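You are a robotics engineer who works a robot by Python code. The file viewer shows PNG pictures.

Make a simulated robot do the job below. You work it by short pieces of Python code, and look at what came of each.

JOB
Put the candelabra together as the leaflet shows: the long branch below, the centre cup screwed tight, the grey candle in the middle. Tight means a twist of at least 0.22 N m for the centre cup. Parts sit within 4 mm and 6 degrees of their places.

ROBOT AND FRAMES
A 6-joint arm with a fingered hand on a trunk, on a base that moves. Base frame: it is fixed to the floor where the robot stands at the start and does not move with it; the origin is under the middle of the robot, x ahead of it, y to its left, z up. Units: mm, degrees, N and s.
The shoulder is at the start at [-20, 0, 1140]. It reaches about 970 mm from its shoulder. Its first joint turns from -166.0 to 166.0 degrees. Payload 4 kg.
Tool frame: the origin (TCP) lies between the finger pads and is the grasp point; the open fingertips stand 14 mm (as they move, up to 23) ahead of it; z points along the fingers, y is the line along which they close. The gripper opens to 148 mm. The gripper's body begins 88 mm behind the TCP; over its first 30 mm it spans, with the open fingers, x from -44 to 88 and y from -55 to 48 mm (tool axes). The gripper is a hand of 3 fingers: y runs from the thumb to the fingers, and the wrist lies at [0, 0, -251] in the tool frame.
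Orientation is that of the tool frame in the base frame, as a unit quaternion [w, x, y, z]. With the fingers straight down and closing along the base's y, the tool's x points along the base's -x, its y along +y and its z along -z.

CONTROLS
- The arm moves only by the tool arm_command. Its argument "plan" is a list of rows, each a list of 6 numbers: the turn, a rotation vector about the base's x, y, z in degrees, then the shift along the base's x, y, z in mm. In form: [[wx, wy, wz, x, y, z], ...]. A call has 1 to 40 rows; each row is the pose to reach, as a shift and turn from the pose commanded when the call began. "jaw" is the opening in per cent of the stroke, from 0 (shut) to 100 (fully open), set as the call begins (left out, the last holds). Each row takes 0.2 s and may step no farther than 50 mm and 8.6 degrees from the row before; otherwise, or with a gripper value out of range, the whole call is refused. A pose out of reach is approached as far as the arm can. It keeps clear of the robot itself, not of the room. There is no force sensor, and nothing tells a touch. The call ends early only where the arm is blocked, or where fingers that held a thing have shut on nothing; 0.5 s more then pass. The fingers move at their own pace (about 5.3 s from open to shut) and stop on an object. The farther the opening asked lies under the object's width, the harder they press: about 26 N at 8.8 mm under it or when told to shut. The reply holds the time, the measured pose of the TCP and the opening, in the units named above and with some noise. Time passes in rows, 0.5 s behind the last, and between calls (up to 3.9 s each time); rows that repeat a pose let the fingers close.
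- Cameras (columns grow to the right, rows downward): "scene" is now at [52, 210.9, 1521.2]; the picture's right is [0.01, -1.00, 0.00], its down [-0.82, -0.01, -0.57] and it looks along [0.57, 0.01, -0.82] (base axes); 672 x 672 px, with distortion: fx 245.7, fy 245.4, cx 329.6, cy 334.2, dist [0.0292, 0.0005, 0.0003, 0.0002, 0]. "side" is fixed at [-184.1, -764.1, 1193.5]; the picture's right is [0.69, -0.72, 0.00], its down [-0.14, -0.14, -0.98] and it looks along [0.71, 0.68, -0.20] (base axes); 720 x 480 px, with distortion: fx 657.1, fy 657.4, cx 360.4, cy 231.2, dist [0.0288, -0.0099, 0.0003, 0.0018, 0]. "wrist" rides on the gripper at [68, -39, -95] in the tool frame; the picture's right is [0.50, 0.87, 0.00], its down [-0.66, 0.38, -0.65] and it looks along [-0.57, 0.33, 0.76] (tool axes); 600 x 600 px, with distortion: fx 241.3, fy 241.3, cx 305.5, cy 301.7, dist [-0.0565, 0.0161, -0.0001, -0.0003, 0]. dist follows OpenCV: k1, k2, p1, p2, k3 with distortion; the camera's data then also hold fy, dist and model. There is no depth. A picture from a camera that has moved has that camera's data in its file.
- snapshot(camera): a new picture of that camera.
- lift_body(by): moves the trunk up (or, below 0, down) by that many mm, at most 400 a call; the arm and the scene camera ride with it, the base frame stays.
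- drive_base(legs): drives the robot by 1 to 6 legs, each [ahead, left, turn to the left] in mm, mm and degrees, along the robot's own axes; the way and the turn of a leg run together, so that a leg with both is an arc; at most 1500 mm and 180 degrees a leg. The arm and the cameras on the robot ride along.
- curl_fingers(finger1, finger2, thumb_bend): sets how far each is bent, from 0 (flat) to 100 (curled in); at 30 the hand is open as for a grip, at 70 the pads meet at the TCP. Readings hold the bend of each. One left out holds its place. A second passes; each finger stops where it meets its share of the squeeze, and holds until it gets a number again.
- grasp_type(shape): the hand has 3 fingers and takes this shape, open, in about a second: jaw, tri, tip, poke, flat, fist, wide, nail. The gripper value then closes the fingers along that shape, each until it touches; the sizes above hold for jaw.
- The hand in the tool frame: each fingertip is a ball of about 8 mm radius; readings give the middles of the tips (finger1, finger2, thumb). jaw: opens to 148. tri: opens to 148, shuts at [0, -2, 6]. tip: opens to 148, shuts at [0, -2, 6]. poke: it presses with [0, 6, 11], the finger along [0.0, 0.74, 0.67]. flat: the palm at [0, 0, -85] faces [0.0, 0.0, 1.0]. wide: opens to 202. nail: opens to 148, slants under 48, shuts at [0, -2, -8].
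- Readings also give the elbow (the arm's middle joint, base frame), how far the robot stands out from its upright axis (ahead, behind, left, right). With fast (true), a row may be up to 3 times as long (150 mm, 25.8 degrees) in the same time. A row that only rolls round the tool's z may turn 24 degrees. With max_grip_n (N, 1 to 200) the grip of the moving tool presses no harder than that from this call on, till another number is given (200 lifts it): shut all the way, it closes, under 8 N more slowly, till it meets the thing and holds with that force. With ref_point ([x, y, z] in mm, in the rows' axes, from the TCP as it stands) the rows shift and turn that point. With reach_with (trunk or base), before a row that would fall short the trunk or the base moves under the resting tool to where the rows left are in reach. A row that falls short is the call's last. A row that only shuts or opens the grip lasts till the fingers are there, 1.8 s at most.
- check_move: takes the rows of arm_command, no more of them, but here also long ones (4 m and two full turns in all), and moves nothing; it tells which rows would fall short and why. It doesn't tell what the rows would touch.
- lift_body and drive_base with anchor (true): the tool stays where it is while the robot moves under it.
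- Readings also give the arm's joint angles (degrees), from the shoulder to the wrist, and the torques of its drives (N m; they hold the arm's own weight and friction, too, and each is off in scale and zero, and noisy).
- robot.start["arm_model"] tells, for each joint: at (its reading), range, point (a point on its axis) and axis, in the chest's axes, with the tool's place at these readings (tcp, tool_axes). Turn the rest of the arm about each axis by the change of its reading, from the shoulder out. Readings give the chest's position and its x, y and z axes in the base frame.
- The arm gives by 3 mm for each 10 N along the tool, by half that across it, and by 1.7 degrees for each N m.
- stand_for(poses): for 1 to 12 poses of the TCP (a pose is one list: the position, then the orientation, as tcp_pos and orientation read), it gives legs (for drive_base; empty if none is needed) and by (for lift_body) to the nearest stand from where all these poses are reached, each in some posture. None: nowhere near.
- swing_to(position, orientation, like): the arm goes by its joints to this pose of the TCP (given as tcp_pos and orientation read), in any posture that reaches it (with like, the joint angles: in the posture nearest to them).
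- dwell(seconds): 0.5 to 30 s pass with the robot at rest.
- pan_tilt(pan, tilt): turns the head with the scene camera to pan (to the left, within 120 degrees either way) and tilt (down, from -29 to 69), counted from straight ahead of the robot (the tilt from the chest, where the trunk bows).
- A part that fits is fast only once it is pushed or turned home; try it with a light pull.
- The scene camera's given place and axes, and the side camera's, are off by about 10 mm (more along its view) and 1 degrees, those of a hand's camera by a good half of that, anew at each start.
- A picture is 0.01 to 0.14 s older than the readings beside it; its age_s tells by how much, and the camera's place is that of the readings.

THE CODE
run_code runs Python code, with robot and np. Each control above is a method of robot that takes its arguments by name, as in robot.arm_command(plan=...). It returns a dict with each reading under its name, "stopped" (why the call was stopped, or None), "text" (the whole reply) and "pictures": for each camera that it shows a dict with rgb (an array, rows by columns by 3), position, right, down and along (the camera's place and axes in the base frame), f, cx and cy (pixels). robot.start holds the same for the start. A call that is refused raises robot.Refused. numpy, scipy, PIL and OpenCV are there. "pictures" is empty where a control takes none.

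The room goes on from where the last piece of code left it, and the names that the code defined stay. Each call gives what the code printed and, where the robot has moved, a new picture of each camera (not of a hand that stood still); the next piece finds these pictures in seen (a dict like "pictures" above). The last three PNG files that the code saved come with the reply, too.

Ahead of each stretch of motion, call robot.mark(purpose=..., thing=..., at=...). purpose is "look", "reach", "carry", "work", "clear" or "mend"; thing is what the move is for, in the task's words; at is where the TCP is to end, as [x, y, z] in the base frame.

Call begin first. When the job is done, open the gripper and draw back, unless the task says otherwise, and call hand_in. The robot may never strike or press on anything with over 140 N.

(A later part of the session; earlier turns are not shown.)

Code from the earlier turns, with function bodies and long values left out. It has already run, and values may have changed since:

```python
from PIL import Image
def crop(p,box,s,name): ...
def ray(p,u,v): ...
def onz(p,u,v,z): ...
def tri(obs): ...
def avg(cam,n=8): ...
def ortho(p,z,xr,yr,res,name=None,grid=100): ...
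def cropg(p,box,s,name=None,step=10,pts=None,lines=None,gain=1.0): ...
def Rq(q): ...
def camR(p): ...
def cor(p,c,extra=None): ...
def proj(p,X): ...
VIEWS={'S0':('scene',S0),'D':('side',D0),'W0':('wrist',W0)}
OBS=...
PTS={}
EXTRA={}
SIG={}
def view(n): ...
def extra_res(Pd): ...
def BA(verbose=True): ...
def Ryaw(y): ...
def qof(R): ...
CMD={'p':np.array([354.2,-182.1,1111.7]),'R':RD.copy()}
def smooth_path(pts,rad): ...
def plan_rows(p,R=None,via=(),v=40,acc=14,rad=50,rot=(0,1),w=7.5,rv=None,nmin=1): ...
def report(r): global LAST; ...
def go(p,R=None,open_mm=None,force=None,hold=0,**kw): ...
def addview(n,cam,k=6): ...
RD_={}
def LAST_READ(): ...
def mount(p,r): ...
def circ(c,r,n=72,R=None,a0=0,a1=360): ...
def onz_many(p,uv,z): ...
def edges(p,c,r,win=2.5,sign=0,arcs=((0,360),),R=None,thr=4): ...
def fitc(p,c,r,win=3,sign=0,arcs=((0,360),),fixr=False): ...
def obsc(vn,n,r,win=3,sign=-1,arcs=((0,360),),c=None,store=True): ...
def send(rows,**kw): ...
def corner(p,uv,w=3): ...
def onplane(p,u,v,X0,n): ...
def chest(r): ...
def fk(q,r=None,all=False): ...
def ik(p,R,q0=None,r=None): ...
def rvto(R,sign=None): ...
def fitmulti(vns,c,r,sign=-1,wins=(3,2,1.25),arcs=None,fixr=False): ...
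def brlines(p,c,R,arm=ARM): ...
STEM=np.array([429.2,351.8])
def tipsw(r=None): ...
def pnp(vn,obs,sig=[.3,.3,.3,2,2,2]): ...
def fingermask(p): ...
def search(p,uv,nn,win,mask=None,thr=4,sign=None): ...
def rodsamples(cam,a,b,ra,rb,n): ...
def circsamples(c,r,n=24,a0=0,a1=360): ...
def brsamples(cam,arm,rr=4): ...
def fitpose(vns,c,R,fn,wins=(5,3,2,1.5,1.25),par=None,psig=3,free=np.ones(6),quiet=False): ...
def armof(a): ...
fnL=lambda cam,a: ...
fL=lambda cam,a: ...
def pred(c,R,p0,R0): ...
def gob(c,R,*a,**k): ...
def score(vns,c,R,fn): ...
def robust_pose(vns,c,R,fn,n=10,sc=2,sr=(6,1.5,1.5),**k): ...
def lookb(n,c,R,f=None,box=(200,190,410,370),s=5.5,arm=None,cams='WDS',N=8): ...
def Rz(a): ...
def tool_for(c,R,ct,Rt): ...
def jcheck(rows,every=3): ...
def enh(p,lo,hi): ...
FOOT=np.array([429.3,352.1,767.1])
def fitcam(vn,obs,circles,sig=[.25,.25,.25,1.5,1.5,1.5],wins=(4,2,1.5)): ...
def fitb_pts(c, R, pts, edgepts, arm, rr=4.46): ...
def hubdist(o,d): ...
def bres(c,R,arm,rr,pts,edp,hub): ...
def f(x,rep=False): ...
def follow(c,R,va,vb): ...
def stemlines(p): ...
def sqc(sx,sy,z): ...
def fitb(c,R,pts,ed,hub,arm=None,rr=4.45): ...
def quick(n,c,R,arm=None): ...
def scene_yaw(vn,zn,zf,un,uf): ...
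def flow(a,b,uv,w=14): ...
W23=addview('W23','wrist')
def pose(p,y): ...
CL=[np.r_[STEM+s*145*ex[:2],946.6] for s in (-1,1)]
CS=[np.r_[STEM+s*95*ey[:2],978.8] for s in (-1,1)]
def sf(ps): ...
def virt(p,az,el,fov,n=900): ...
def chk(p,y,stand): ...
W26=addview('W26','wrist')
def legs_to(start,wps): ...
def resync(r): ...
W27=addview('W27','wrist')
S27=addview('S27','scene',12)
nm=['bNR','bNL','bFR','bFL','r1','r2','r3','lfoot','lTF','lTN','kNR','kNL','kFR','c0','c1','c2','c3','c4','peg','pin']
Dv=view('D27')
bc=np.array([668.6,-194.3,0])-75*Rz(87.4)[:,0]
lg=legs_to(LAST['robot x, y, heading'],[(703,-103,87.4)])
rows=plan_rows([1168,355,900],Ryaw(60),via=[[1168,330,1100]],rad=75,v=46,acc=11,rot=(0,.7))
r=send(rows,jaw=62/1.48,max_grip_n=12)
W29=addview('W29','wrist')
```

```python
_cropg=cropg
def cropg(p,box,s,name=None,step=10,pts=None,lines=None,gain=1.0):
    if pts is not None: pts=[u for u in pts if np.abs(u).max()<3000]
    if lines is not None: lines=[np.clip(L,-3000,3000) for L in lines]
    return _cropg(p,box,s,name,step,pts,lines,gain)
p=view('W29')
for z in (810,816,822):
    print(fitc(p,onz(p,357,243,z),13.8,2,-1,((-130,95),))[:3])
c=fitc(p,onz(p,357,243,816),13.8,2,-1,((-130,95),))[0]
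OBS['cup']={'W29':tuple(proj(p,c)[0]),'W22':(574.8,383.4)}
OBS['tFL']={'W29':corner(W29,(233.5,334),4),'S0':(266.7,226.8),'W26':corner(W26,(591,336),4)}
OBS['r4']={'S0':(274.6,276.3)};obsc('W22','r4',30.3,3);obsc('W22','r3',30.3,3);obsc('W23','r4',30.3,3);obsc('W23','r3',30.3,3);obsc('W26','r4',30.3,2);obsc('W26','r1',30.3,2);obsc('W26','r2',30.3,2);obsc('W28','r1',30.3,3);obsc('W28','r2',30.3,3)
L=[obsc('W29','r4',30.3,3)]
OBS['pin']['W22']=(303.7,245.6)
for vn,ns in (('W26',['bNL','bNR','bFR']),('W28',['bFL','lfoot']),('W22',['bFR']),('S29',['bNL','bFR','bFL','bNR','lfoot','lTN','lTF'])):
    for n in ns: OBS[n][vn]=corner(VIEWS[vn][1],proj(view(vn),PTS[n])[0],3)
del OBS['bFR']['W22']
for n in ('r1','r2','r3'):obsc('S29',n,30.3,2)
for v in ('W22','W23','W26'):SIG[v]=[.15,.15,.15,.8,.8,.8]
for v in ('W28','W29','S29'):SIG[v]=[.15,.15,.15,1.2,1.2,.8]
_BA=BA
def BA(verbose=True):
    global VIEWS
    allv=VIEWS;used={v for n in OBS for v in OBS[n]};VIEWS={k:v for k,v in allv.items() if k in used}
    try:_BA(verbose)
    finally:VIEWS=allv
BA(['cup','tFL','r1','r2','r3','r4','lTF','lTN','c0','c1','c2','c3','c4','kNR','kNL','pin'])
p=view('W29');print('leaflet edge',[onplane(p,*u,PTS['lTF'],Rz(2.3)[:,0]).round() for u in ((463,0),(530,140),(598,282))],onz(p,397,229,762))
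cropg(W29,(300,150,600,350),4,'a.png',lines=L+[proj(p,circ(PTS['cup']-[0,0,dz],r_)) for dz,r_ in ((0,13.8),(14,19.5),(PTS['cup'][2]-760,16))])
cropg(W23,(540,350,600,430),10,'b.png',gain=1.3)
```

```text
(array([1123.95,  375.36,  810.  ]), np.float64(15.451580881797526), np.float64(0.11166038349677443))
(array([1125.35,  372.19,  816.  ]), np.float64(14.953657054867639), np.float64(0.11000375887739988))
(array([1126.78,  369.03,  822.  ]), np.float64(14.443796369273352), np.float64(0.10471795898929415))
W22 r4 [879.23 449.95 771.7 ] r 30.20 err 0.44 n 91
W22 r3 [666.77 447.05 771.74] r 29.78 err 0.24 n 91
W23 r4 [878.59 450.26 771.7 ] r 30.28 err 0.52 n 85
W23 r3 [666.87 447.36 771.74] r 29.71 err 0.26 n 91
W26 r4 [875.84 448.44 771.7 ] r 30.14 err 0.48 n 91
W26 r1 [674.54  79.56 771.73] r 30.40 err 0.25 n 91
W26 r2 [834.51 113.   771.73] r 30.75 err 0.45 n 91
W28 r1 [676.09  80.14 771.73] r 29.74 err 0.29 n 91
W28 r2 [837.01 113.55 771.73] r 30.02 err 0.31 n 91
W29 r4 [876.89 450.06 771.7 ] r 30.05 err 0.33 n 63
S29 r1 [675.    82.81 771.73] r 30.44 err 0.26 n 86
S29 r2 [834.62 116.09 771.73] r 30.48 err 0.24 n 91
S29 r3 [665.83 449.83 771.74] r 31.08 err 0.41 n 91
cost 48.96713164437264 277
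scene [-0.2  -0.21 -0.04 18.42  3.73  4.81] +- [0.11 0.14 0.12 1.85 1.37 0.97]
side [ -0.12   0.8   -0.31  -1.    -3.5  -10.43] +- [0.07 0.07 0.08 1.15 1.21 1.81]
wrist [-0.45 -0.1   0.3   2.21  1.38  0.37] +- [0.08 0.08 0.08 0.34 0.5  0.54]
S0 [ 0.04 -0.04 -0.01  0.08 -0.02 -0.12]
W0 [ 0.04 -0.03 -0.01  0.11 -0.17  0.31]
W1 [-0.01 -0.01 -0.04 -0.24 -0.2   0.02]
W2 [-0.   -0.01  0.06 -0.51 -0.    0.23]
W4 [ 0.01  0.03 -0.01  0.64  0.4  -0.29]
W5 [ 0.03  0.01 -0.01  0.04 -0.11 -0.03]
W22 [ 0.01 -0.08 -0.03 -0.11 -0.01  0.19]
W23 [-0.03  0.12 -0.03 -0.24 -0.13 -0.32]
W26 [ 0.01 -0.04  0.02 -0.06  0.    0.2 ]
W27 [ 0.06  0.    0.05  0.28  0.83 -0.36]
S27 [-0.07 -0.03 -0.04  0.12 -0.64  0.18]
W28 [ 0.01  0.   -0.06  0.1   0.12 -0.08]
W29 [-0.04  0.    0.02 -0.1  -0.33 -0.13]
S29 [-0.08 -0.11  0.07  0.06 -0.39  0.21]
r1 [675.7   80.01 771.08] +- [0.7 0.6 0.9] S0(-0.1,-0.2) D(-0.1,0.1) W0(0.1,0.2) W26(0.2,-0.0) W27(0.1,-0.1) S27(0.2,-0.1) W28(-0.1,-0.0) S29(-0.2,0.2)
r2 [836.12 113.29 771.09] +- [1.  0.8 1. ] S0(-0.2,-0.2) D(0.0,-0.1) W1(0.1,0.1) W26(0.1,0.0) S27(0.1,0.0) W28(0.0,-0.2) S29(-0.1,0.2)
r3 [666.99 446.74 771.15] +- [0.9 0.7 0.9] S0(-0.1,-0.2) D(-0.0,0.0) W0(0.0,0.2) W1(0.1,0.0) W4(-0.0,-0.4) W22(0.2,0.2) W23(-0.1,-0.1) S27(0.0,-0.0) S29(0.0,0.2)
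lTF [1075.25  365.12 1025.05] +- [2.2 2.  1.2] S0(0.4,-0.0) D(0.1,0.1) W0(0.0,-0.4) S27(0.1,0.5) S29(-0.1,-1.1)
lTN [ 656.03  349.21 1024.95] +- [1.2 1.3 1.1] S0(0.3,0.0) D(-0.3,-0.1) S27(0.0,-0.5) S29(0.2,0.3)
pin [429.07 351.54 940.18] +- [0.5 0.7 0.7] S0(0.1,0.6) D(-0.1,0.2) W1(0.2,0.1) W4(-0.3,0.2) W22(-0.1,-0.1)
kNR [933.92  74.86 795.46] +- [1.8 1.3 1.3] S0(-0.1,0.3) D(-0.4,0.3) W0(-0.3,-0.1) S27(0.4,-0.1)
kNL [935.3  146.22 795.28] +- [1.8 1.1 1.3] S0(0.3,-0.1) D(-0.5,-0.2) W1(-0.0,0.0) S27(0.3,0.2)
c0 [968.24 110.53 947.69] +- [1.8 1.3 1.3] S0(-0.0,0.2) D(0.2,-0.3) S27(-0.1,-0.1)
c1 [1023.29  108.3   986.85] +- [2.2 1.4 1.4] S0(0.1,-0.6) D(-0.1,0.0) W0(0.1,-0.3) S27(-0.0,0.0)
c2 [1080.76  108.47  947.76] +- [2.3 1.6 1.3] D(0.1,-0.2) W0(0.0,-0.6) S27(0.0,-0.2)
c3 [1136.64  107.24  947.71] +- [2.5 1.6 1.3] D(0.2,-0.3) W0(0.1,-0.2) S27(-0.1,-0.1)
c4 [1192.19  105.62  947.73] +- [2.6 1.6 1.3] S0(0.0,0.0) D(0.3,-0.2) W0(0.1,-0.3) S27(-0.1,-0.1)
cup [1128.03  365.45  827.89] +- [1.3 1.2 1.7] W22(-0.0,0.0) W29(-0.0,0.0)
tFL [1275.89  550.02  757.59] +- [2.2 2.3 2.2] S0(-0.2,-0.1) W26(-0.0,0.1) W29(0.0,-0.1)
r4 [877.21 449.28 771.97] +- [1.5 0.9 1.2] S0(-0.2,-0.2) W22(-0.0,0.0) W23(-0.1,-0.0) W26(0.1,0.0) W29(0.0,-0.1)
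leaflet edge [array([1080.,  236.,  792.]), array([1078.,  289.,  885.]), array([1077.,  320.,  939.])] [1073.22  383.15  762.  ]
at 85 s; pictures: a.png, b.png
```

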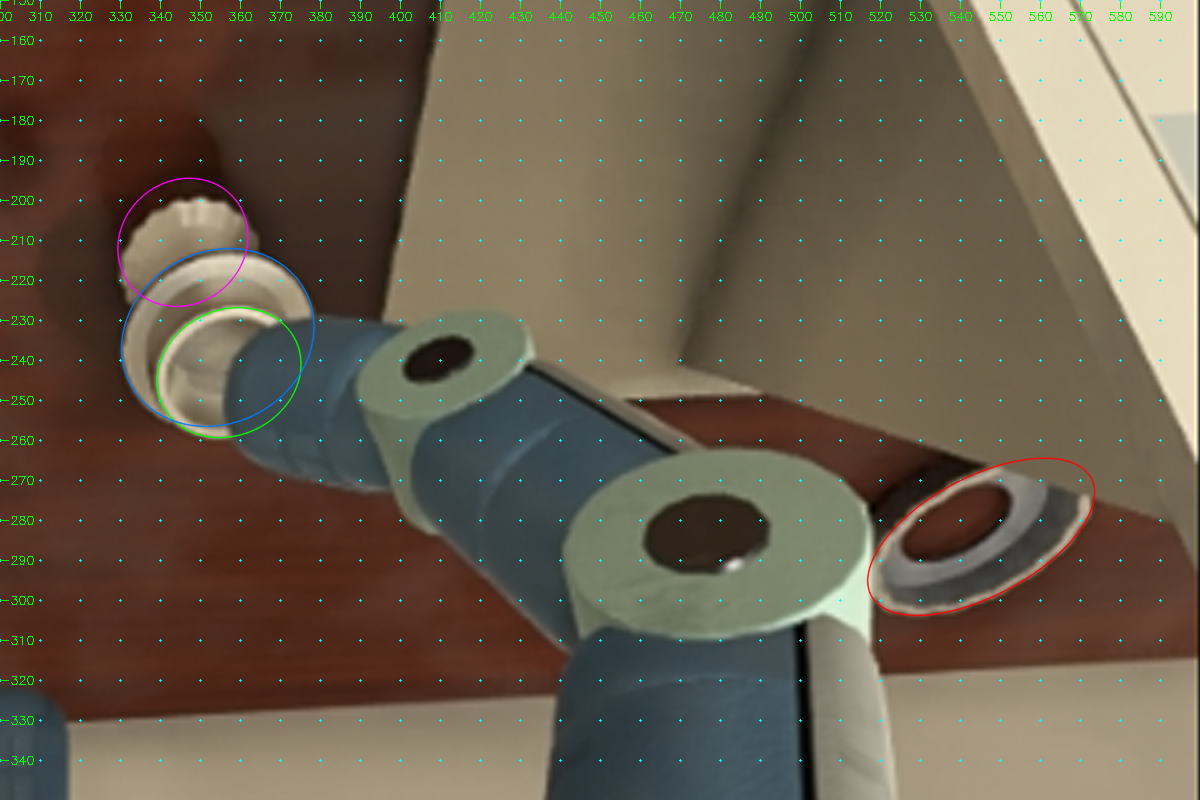

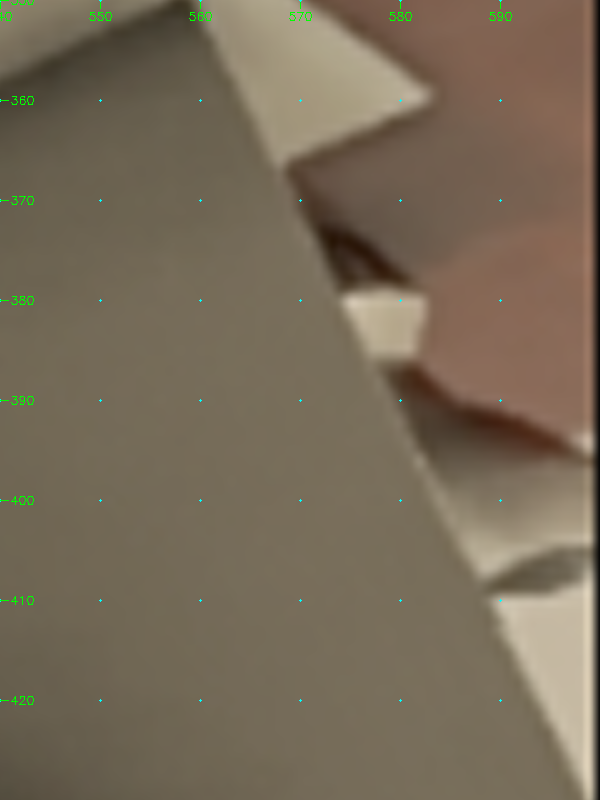

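```python
MOUNT=np.array([67.5,-39,-94.2])
def camtcp(vn):
    k,p0=VIEWS[vn];e=EXTRA.get(vn,np.zeros(6));return p0['position']+e[3:]-Rq(RD_[vn]['orientation'])@MOUNT
ms=np.array([mount(VIEWS[v][1],RD_[v])[0] for v in RD_ if v[0]=='W']);print(ms.mean(0),ms.std(0))
print(camtcp('W29'),camtcp('W29')-CMD['p'],camtcp('W28'))
CMD['p']=(CMD['p']+camtcp('W29')*2+LAST['tcp_pos'])/4
cup=PTS['cup']
robot.mark(purpose='reach',thing='centre cup',at=[1128,365.5,828])
r=go(np.r_[cup[:2],828],Ryaw(90),open_mm=52,via=[np.r_[cup[:2],852]],rad=14,v=14,acc=4,rot=(0,.7),w=8)
W30=addview('W30','wrist');p=view('W30')
L=[obsc('W30','cup',13.9,4,-1,store=False)];print(camtcp('W30'))
cropg(W30,(200,200,420,380),5,'a.png',lines=L,pts=proj(p,tipsw()))
```

```text
[ 67.51 -38.46 -94.21] [1.06 0.94 1.11]
[1169.87  353.72  901.27] [ 1.87 -1.28  1.27] [ 534.99  290.34 1101.1 ]
t 87.5 stop None tcp [1127.1  366.9  828.5] err [-0.93  1.45  0.5 ] rot err [-0.24  0.08  0.  ] grip 51.7
   tips [[30.3, 17.2, 6.4], [-29.3, 16.6, 5.9], [0.0, -33.6, 6.2]] q [  38.1   58.8    0.    65.3    5.1   50.8 -133.7] tau [  2.7  -16.91  -0.08  -8.66   0.11   0.02   0.02]
W30 cup [1128.23  364.7   827.89] r 13.87 err 0.06 n 91
[1127.17  366.7   828.27]
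at 88 s; pictures: scene, wrist, side, a.png
```

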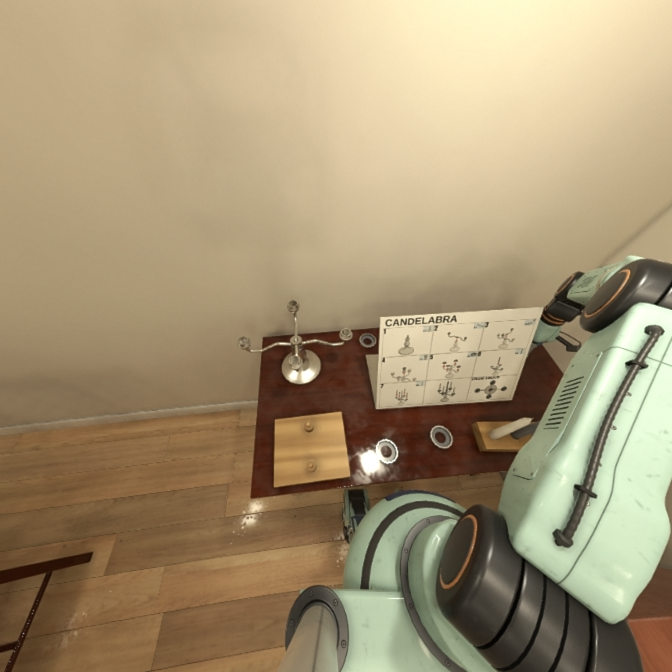

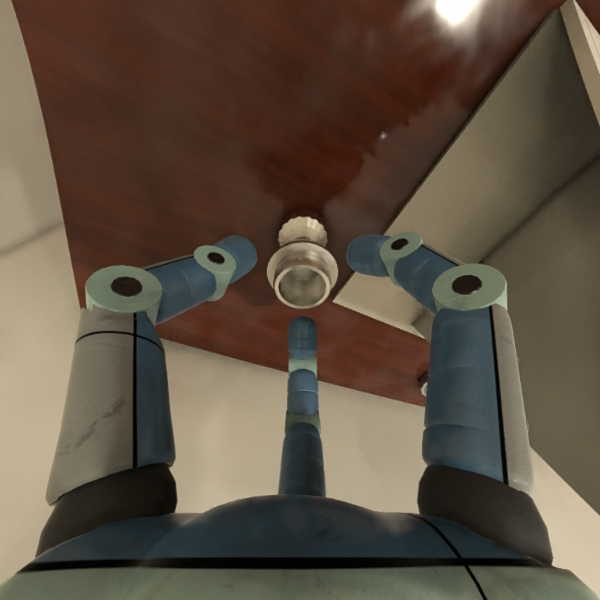

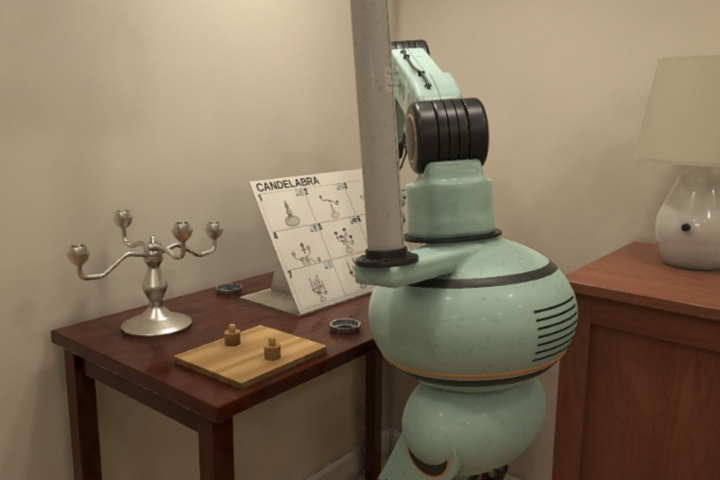

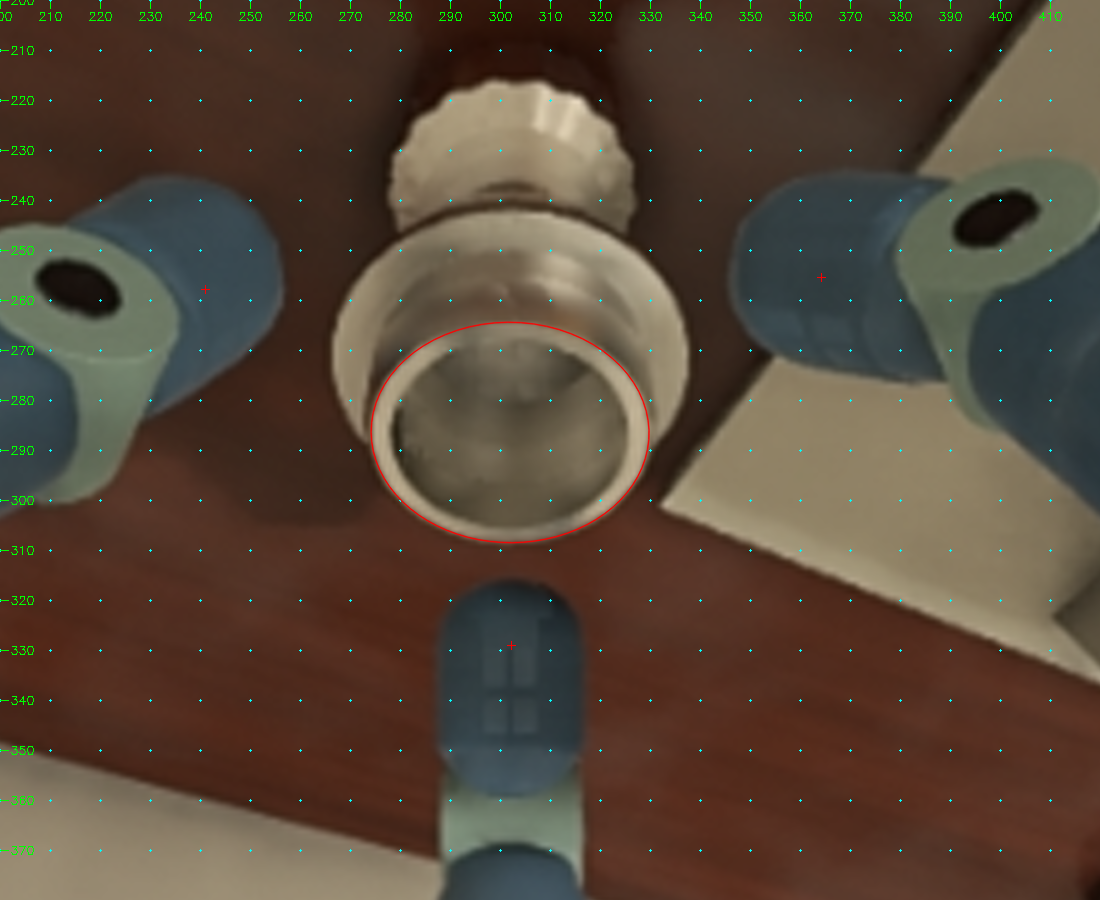

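```python
d=[0,0,0,1.0,-1.8,-.3]
r=send([d]*9,jaw=0,max_grip_n=10);print(r['bend'])
W31=addview('W31','wrist',4);p=view('W31');L=[obsc('W31','cup',13.9,4,-1,store=False)]
cropg(W31,(200,200,420,380),5,'a.png',lines=L,pts=proj(p,tipsw()))
assert 18<r['grip_width']<30
robot.mark(purpose='carry',thing='centre cup',at=[429,352,1005])
r=go(CMD['p']+[1,-1,16],v=6,acc=3)
W32=addview('W32','wrist',3);fl=flow(W31,W32,[(302,290),(302,228)]);print(fl)
cropg(W32,(200,200,420,380),5,'b.png')
if np.abs(fl).max()<3:
    rows=plan_rows(np.r_[STEM,1045],rv=rvto(Ryaw(192),1),via=[[1150,345,900],[1140,260,1080],[680,270,1080]],rad=[40,130,120],v=46,acc=10,rot=(.3,1))
    print(len(rows));jcheck(rows,4)
    r=send(rows)
    W33=addview('W33','wrist');D33=addview('D33','side');S33=addview('S33','scene')
    cropg(W33,(230,140,380,330),6,'c.png',lines=stemlines(view('W33'))[:1]+[proj(view('W33'),circ(np.r_[STEM,928.4],15))])
```

```text
t 89.4 stop None tcp [1127.4  364.5  829.6] err [-1.63  0.85  1.9 ] rot err [-0.08  0.08  0.  ] grip 24.3
   tips [[16.8, 9.8, 5.7], [-17.7, 11.0, 6.1], [0.6, -19.1, 5.8]] q [  38.3   58.5    0.    65.9    5.3   50.5 -133.9] tau [  2.16 -15.56   0.15  -7.91   0.16   0.16  -0.08]
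[64.0, 63.0, 64.0]
W31 cup [1126.36  365.33  827.89] r 13.79 err 0.09 n 89
t 90.9 stop None tcp [1127.9  364.4  843.2] err [-2.13  1.75 -0.5 ] rot err [-0.24  0.08  0.  ] grip 24.7
   tips [[16.4, 9.5, 5.3], [-17.7, 11.0, 6.1], [-0.1, -17.9, 5.8]] q [  38.5   57.1    0.    66.3    5.1   51.6 -134. ] tau [  2.18 -17.01  -0.3  -10.02   0.12   0.08   0.08]
[[ 0.22  0.28]
 [ 0.26 -0.02]]
25
0 [1132.  361.  849.] [  39.   56.    0.   67.    5.   52. -135.] 0.0 elbow [ 928.  148. 1284.] wrist [1132.  361. 1100.]
4 [1147.  316.  961.] [  43.   43.    0.   73.    5.   59. -139.] 0.0 elbow [ 913.  105. 1360.] wrist [1147.  316. 1212.]
8 [1048.  263. 1078.] [  41.   20.    0.   94.    5.   61. -140.] 0.0 elbow [ 820.   37. 1463.] wrist [1048.  263. 1328.]
12 [ 865.  266. 1080.] [  21.    5.    0.  114.    3.   55. -148.] 0.0 elbow [ 738.  -10. 1499.] wrist [ 865.  266. 1331.]
16 [ 683.  278. 1076.] [  -6.    3.    0.  117.   -1.   53. -147.] 0.0 elbow [ 705.  -20. 1503.] wrist [ 683.  278. 1327.]
20 [ 508.  326. 1056.] [ -28.   17.    0.  101.   -4.   56. -152.] 0.0 elbow [ 646.   52. 1469.] wrist [ 508.  326. 1307.]
24 [ 429.  352. 1045.] [ -34.   26.    0.   89.   -4.   60. -158.] 0.0 elbow [ 603.   86. 1437.] wrist [ 429.  352. 1296.]
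t 96.2 stop None tcp [ 426.2  352.5 1044.1] err [-3.   0.7 -0.9] rot err [-0.2  -0.25 -0.07] grip 24.5
   tips [[16.7, 11.2, 4.6], [-17.7, 11.0, 6.1], [-0.2, -17.9, 4.9]] q [ -34.3   26.7    0.    87.9   -4.4   60.2 -158.1] tau [ -1.89 -12.85  -0.13 -10.28   0.17  -0.05  -0.06]
at 96 s; pictures: scene, wrist, side, a.png, b.png, c.png
```

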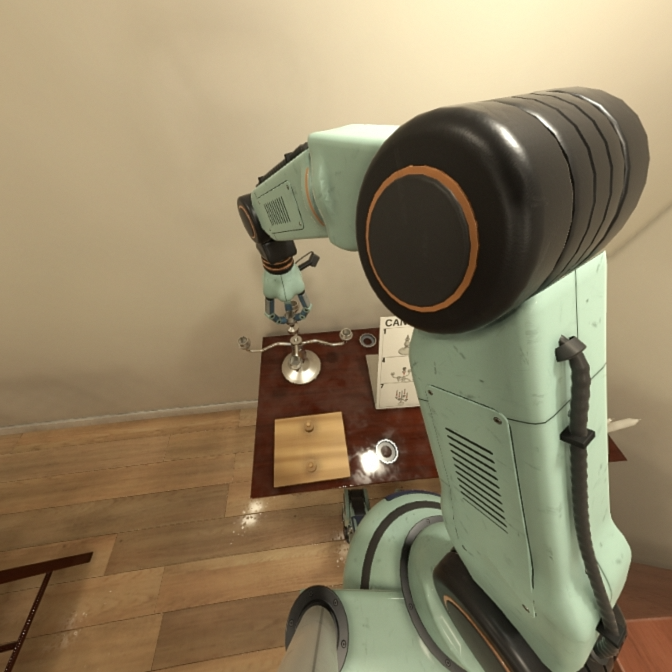

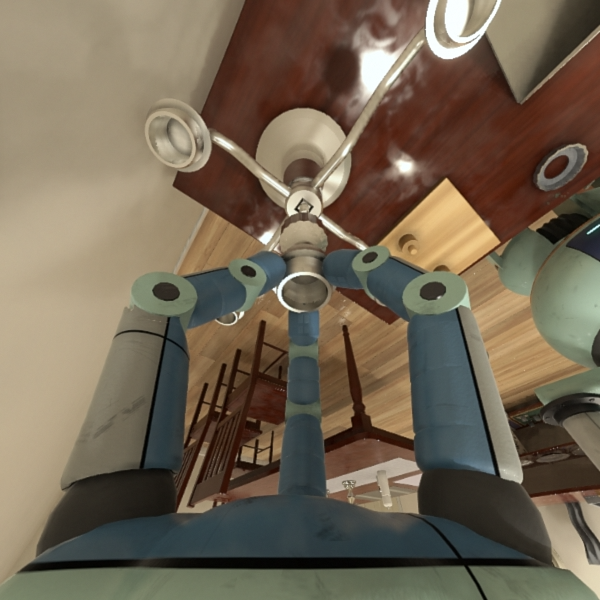

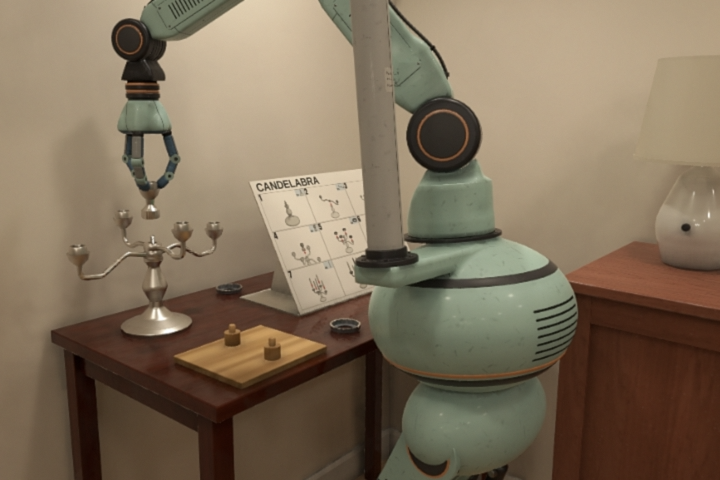

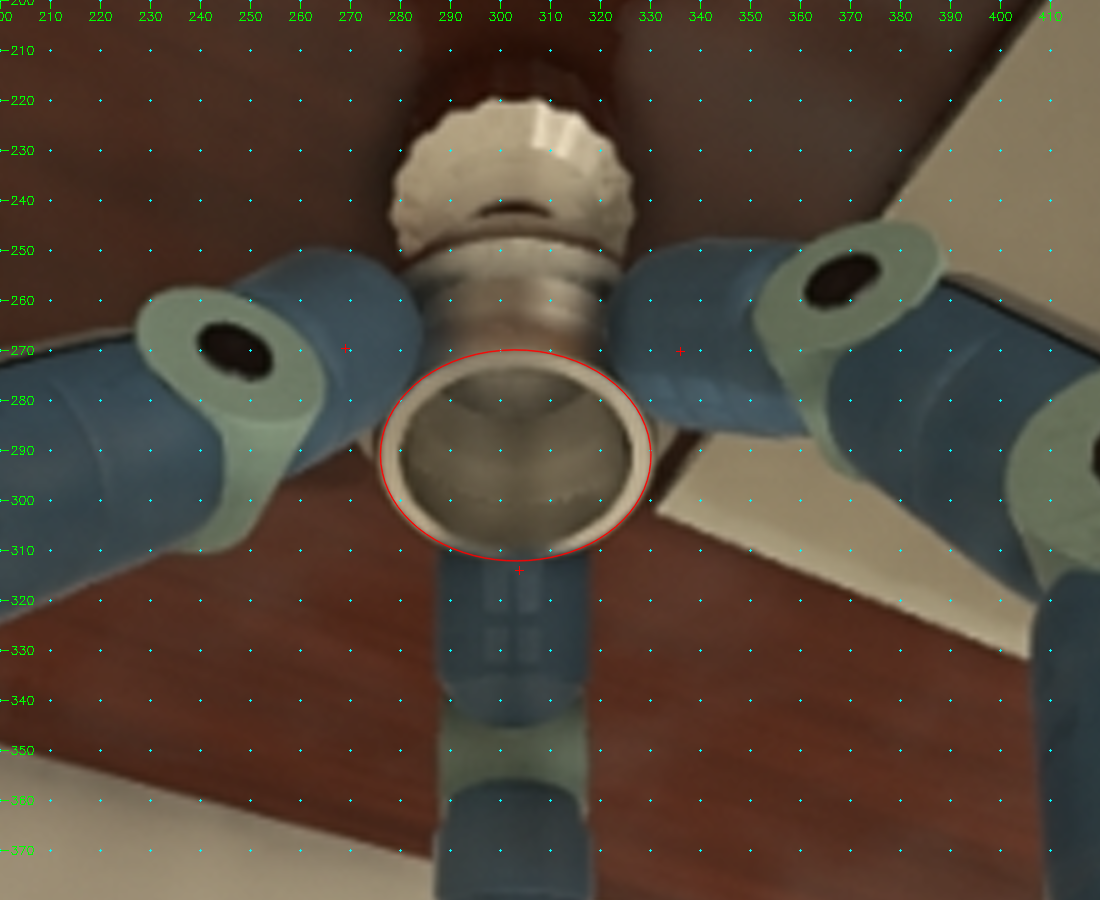

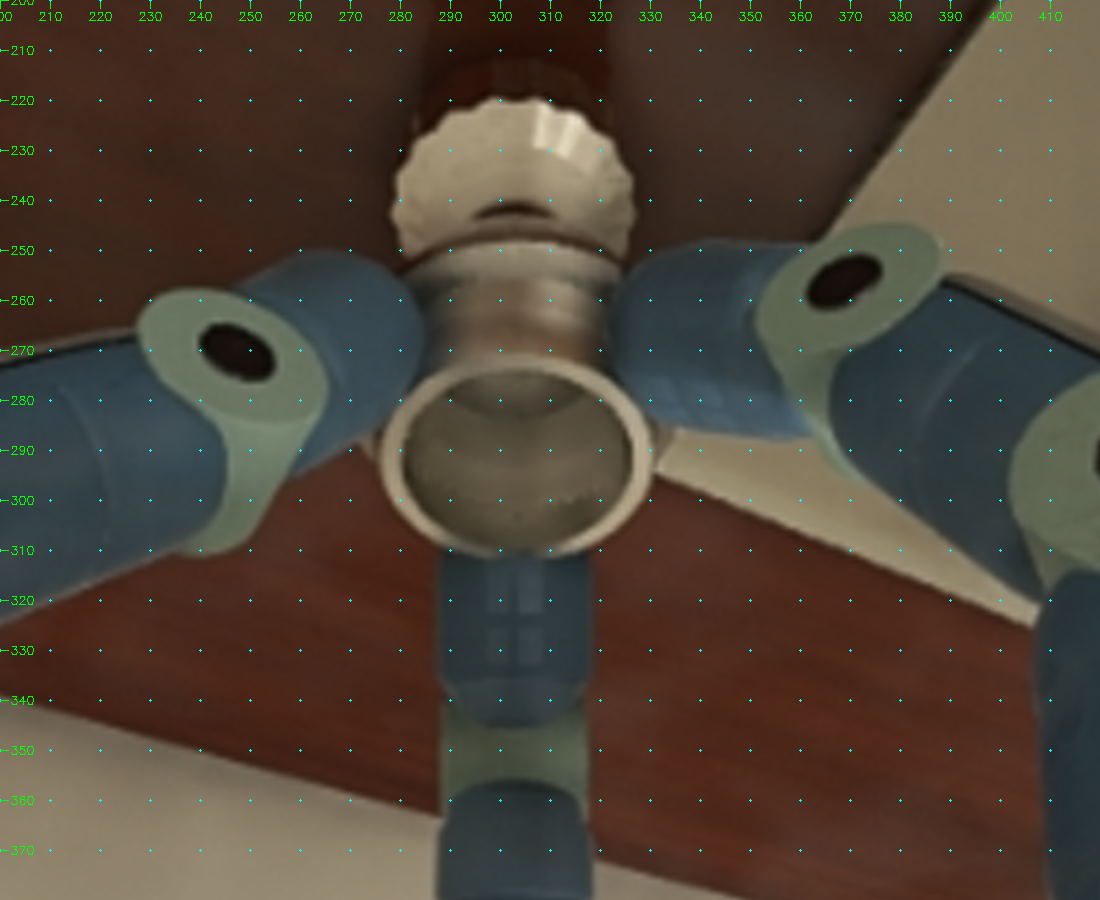

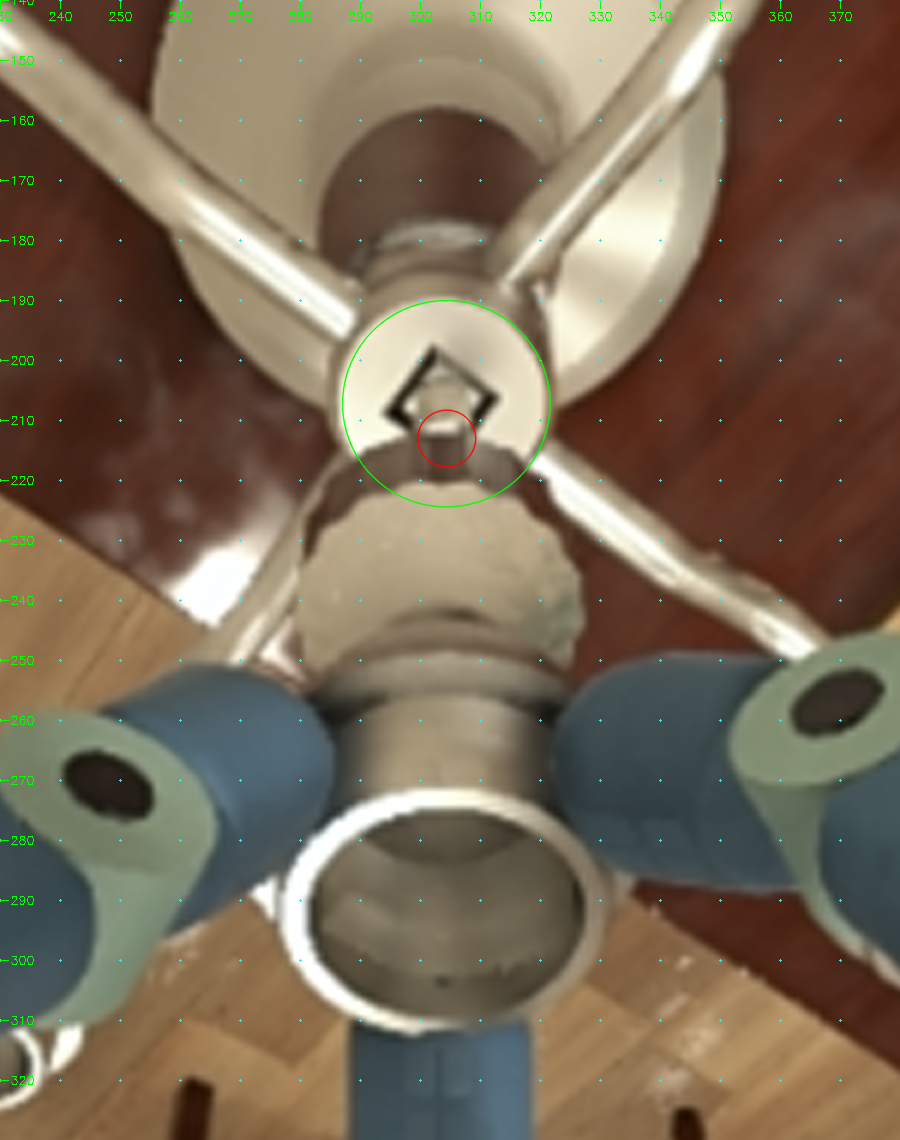

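```python
fitcam('W33',{},[(FOOT,65.8,0,360),(np.r_[STEM,928.4],15.1,-60,150)])
p=view('W33');print('camtcp',camtcp('W33'))
zt=p['position'][2]-(view('W31')['position'][2]-827.89)
top,rad,e,_=fitc(p,onz(p,304,293,zt),13.85,2,-1);print('top',top,rad,e)
pk=view('W30');kn=fitmulti(['W29','W30'],np.r_[cup[:2],777],16.5,arcs={'W29':((-140,20),),'W30':((-160,40),)})
kz=zt-(827.89-kn[2]);k2,rad,e,_=fitc(p,np.r_[top[:2],kz],kn[3],2,0,((-20,110),),fixr=True);print('knurl',k2,rad,e)
k3,rad,e,_=fitc(p,np.r_[top[:2],zt-68.5],kn[3],2.5,1,((-5,90),),fixr=True);print('bottom',k3,rad,e)
h,rad,e,_=fitc(p,np.r_[STEM,928.4],15.1,2,-1,((-60,150),));print('hub',h,rad,e)
def cuplines(p,top,bot):
    return [proj(p,circ(top+(bot-top)*t,r_)) for t,r_ in ((0,13.85),(14/68,19),(51/68,16.5),(1,16.5))]+[proj(p,[np.r_[STEM,z] for z in (900,1060)])]
cropg(D33,(120,165,190,265),10,'a.png',lines=cuplines(view('D33'),top,top-[0,0,68]))
cropg(S33,(265,295,325,365),14,'b.png',lines=cuplines(view('S33'),top,top-[0,0,68]))
cropg(W33,(260,170,350,320),7,'c.png',lines=cuplines(p,top,top-[0,0,68]))
```

```text
cam W33 [ 0.05 -0.14  0.01 -0.43 -0.92 -0.42] 106 edge 0.13 pts []
camtcp [ 427.01  351.93 1042.81]
top [ 426.75  349.88 1041.89] 13.73125224732115 0.08696952645931866
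fit [1127.45  366.49  772.24   16.54] {'W29': (41, 0.31), 'W30': (51, 0.31)}
knurl [425.83 349.61 986.24] 16.542379403876797 0.1642642111688808
bottom [426.18 350.08 973.39] 16.542379403876797 0.08854474549616853
hub [429.26 351.88 928.4 ] 14.962110329154532 0.0786256881184606
at 96 s; pictures: a.png, b.png, c.png
```

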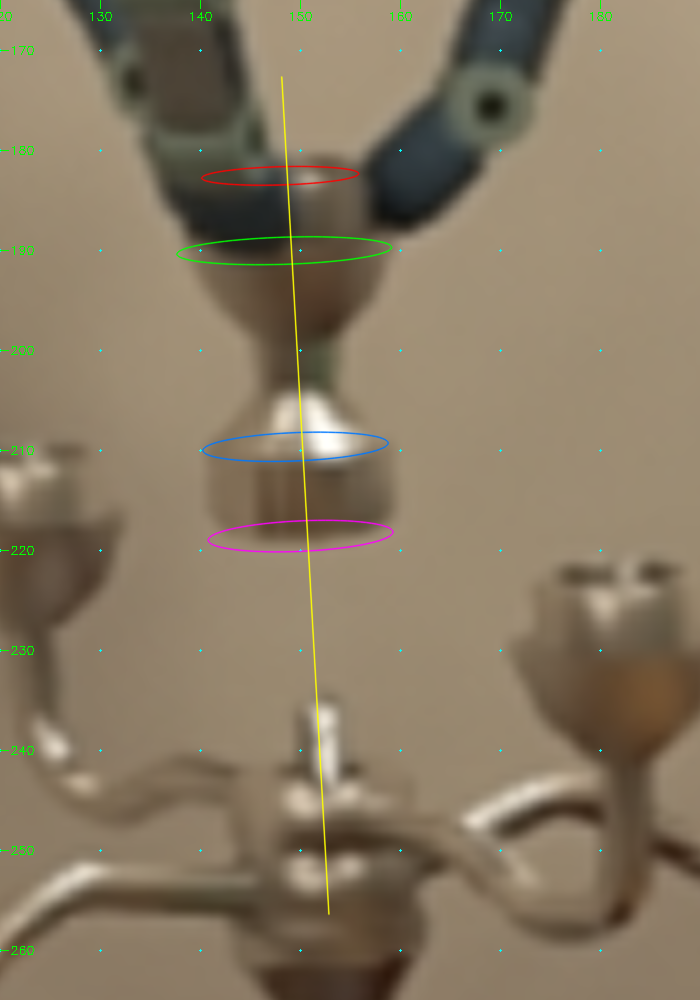

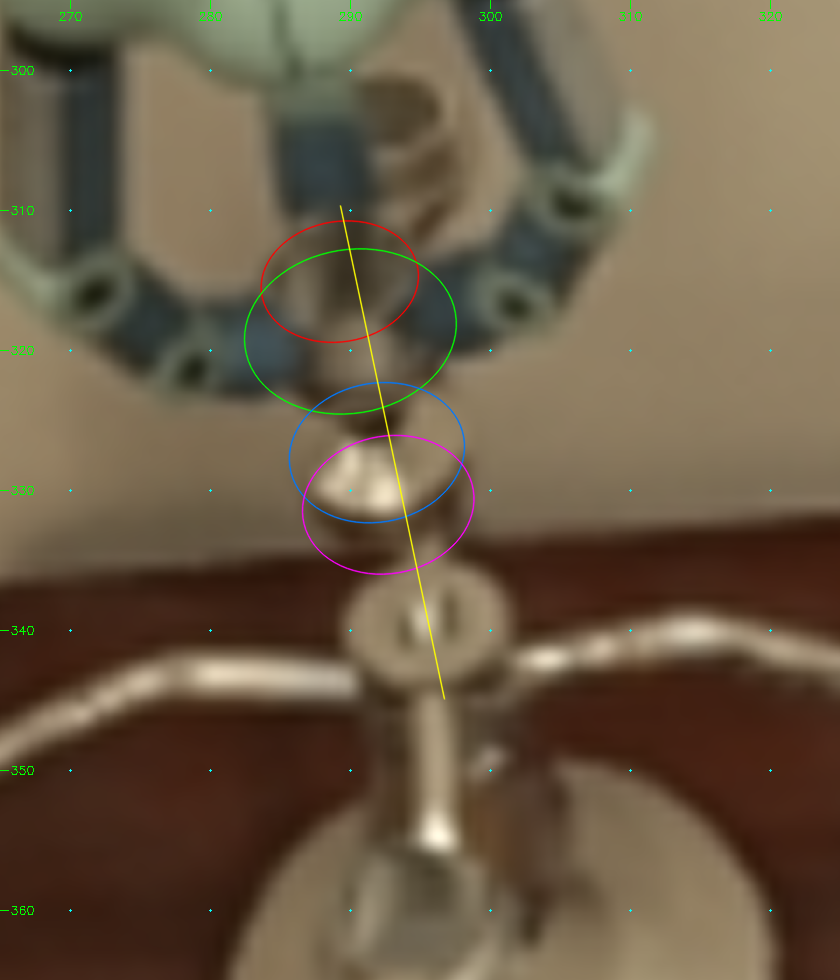

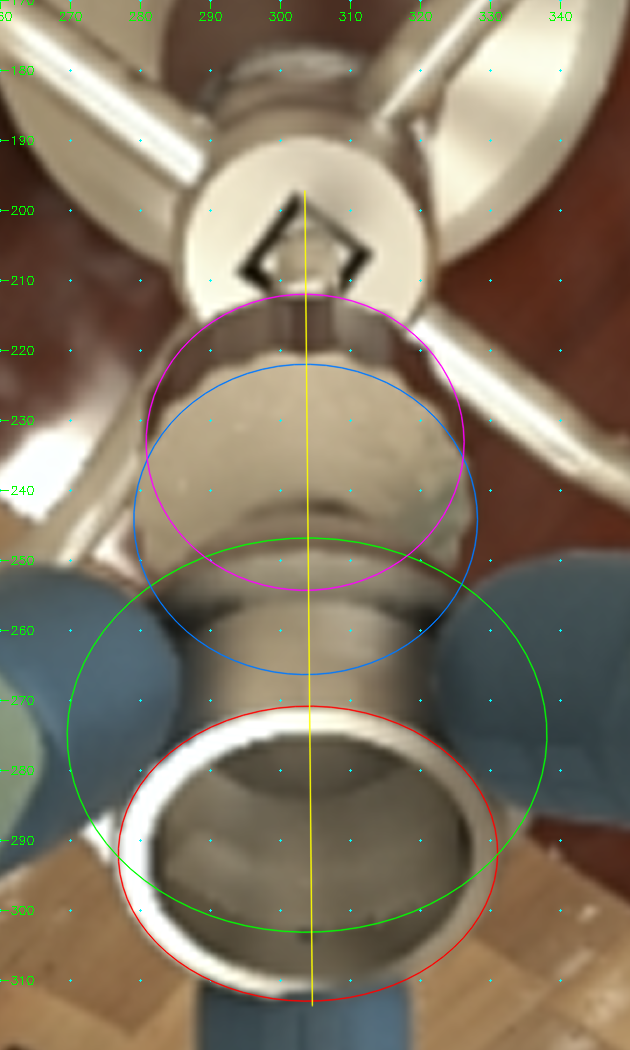

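```python
import inspect
from PIL import Image
addview('W34','wrist');addview('D34','side');addview('S34','scene')
top=np.array([426.7,349.9,1043]);bot=np.array([426.2,350.1,975])
p=view('D34');u=proj(p,[np.r_[STEM,950]])[0];print(u)
cropg(p,(int(u[0]-110),int(u[1]-110),int(u[0]+110),int(u[1]+110)),4,'a.png',step=20)
p=view('S34');u=proj(p,[np.r_[STEM,950]])[0];print(u)
Image.fromarray(p['rgb']).save('b.png')
Image.fromarray(view('W34')['rgb']).resize((900,900)).save('c.png')
```

```text
[151.41 230.68]
[294.7  335.34]
at 96 s; pictures: a.png, b.png, c.png
```

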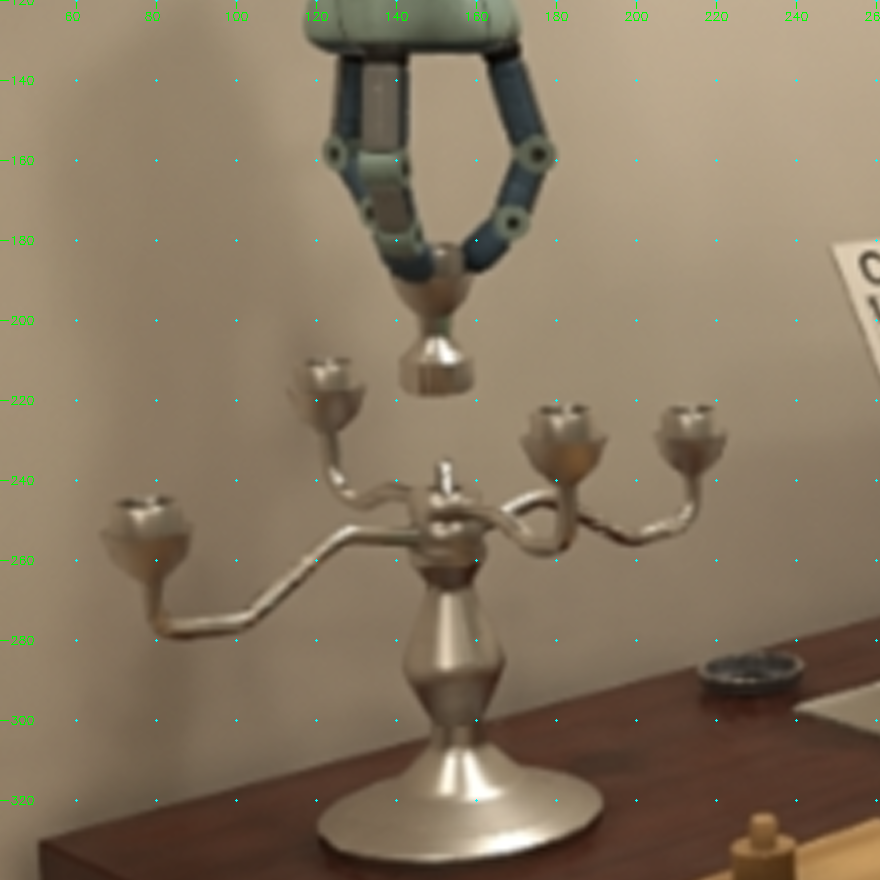

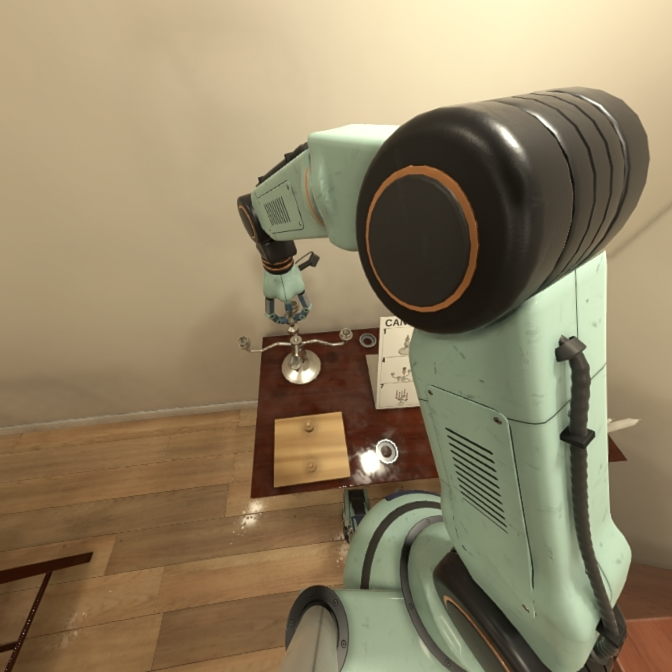

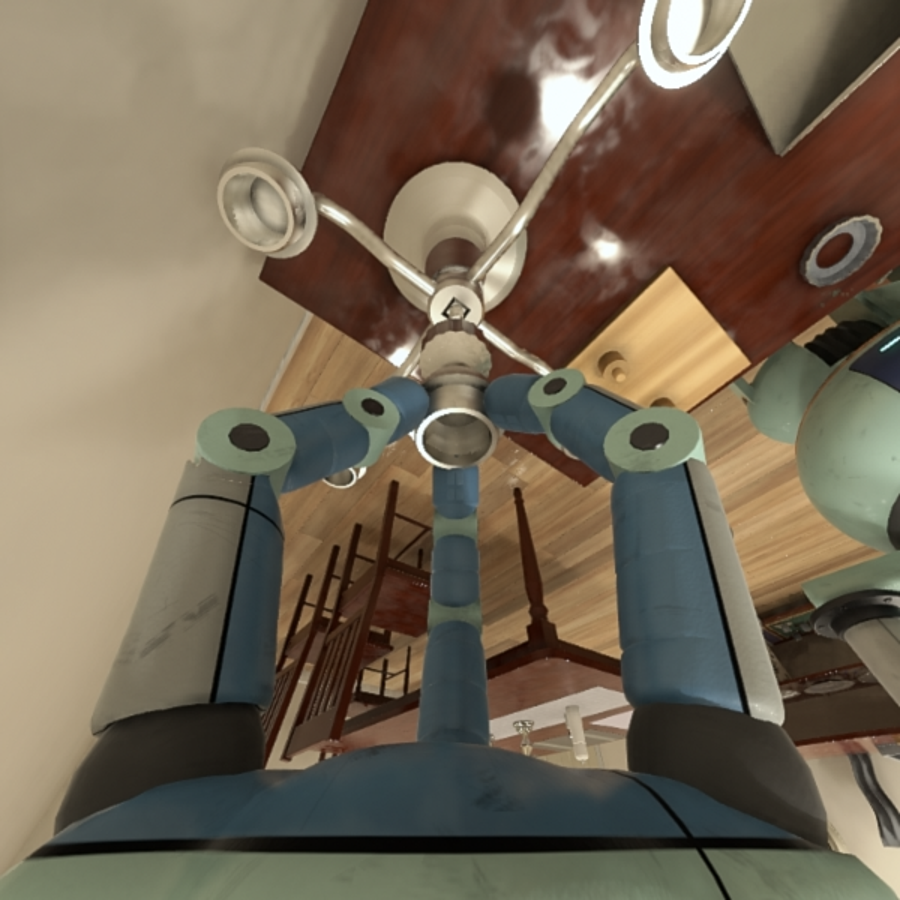

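```python
robot.mark(purpose='carry',thing='centre cup',at=[429.2,351.8,1002])
go(np.array([431.9,353.2,1014.]),v=15,acc=8)
addview('W35','wrist');addview('D35','side');addview('S35','scene')
fitcam('W35',{},[(FOOT,65.8,0,360)])
top=np.r_[STEM,1012];bot=np.r_[STEM,944]
p=view('D35');u=proj(p,[np.r_[STEM,965]])[0]
cropg(p,(int(u[0]-45),int(u[1]-45),int(u[0]+45),int(u[1]+45)),10,'a.png',step=10)
p=view('S35');u=proj(p,[np.r_[STEM,965]])[0]
cropg(p,(int(u[0]-30),int(u[1]-30),int(u[0]+30),int(u[1]+30)),14,'b.png',step=10)
p=view('W35');u=proj(p,[np.r_[STEM,965]])[0]
cropg(p,(int(u[0]-85),int(u[1]-85),int(u[0]+85),int(u[1]+85)),6,'c.png',step=20,lines=cuplines(p,top,bot))
```

```text
t 97.3 stop None tcp [ 430.8  354.6 1014.4] err [-1.1  1.4  0.4] rot err [-0.1  -0.13 -0.07] grip 24.5
   tips [[16.7, 11.2, 4.6], [-17.7, 11.0, 6.1], [-0.2, -17.9, 4.9]] q [ -33.6   28.7    0.    90.    -4.5   56.1 -158.4] tau [ -1.93 -13.59   0.16  -9.96   0.02   0.04   0.02]
cam W35 [ 0.09 -0.01 -0.01 -0.21  0.25 -1.3 ] 50 edge 0.14 pts []
at 97 s; pictures: scene, wrist, side, a.png, b.png, c.png
```

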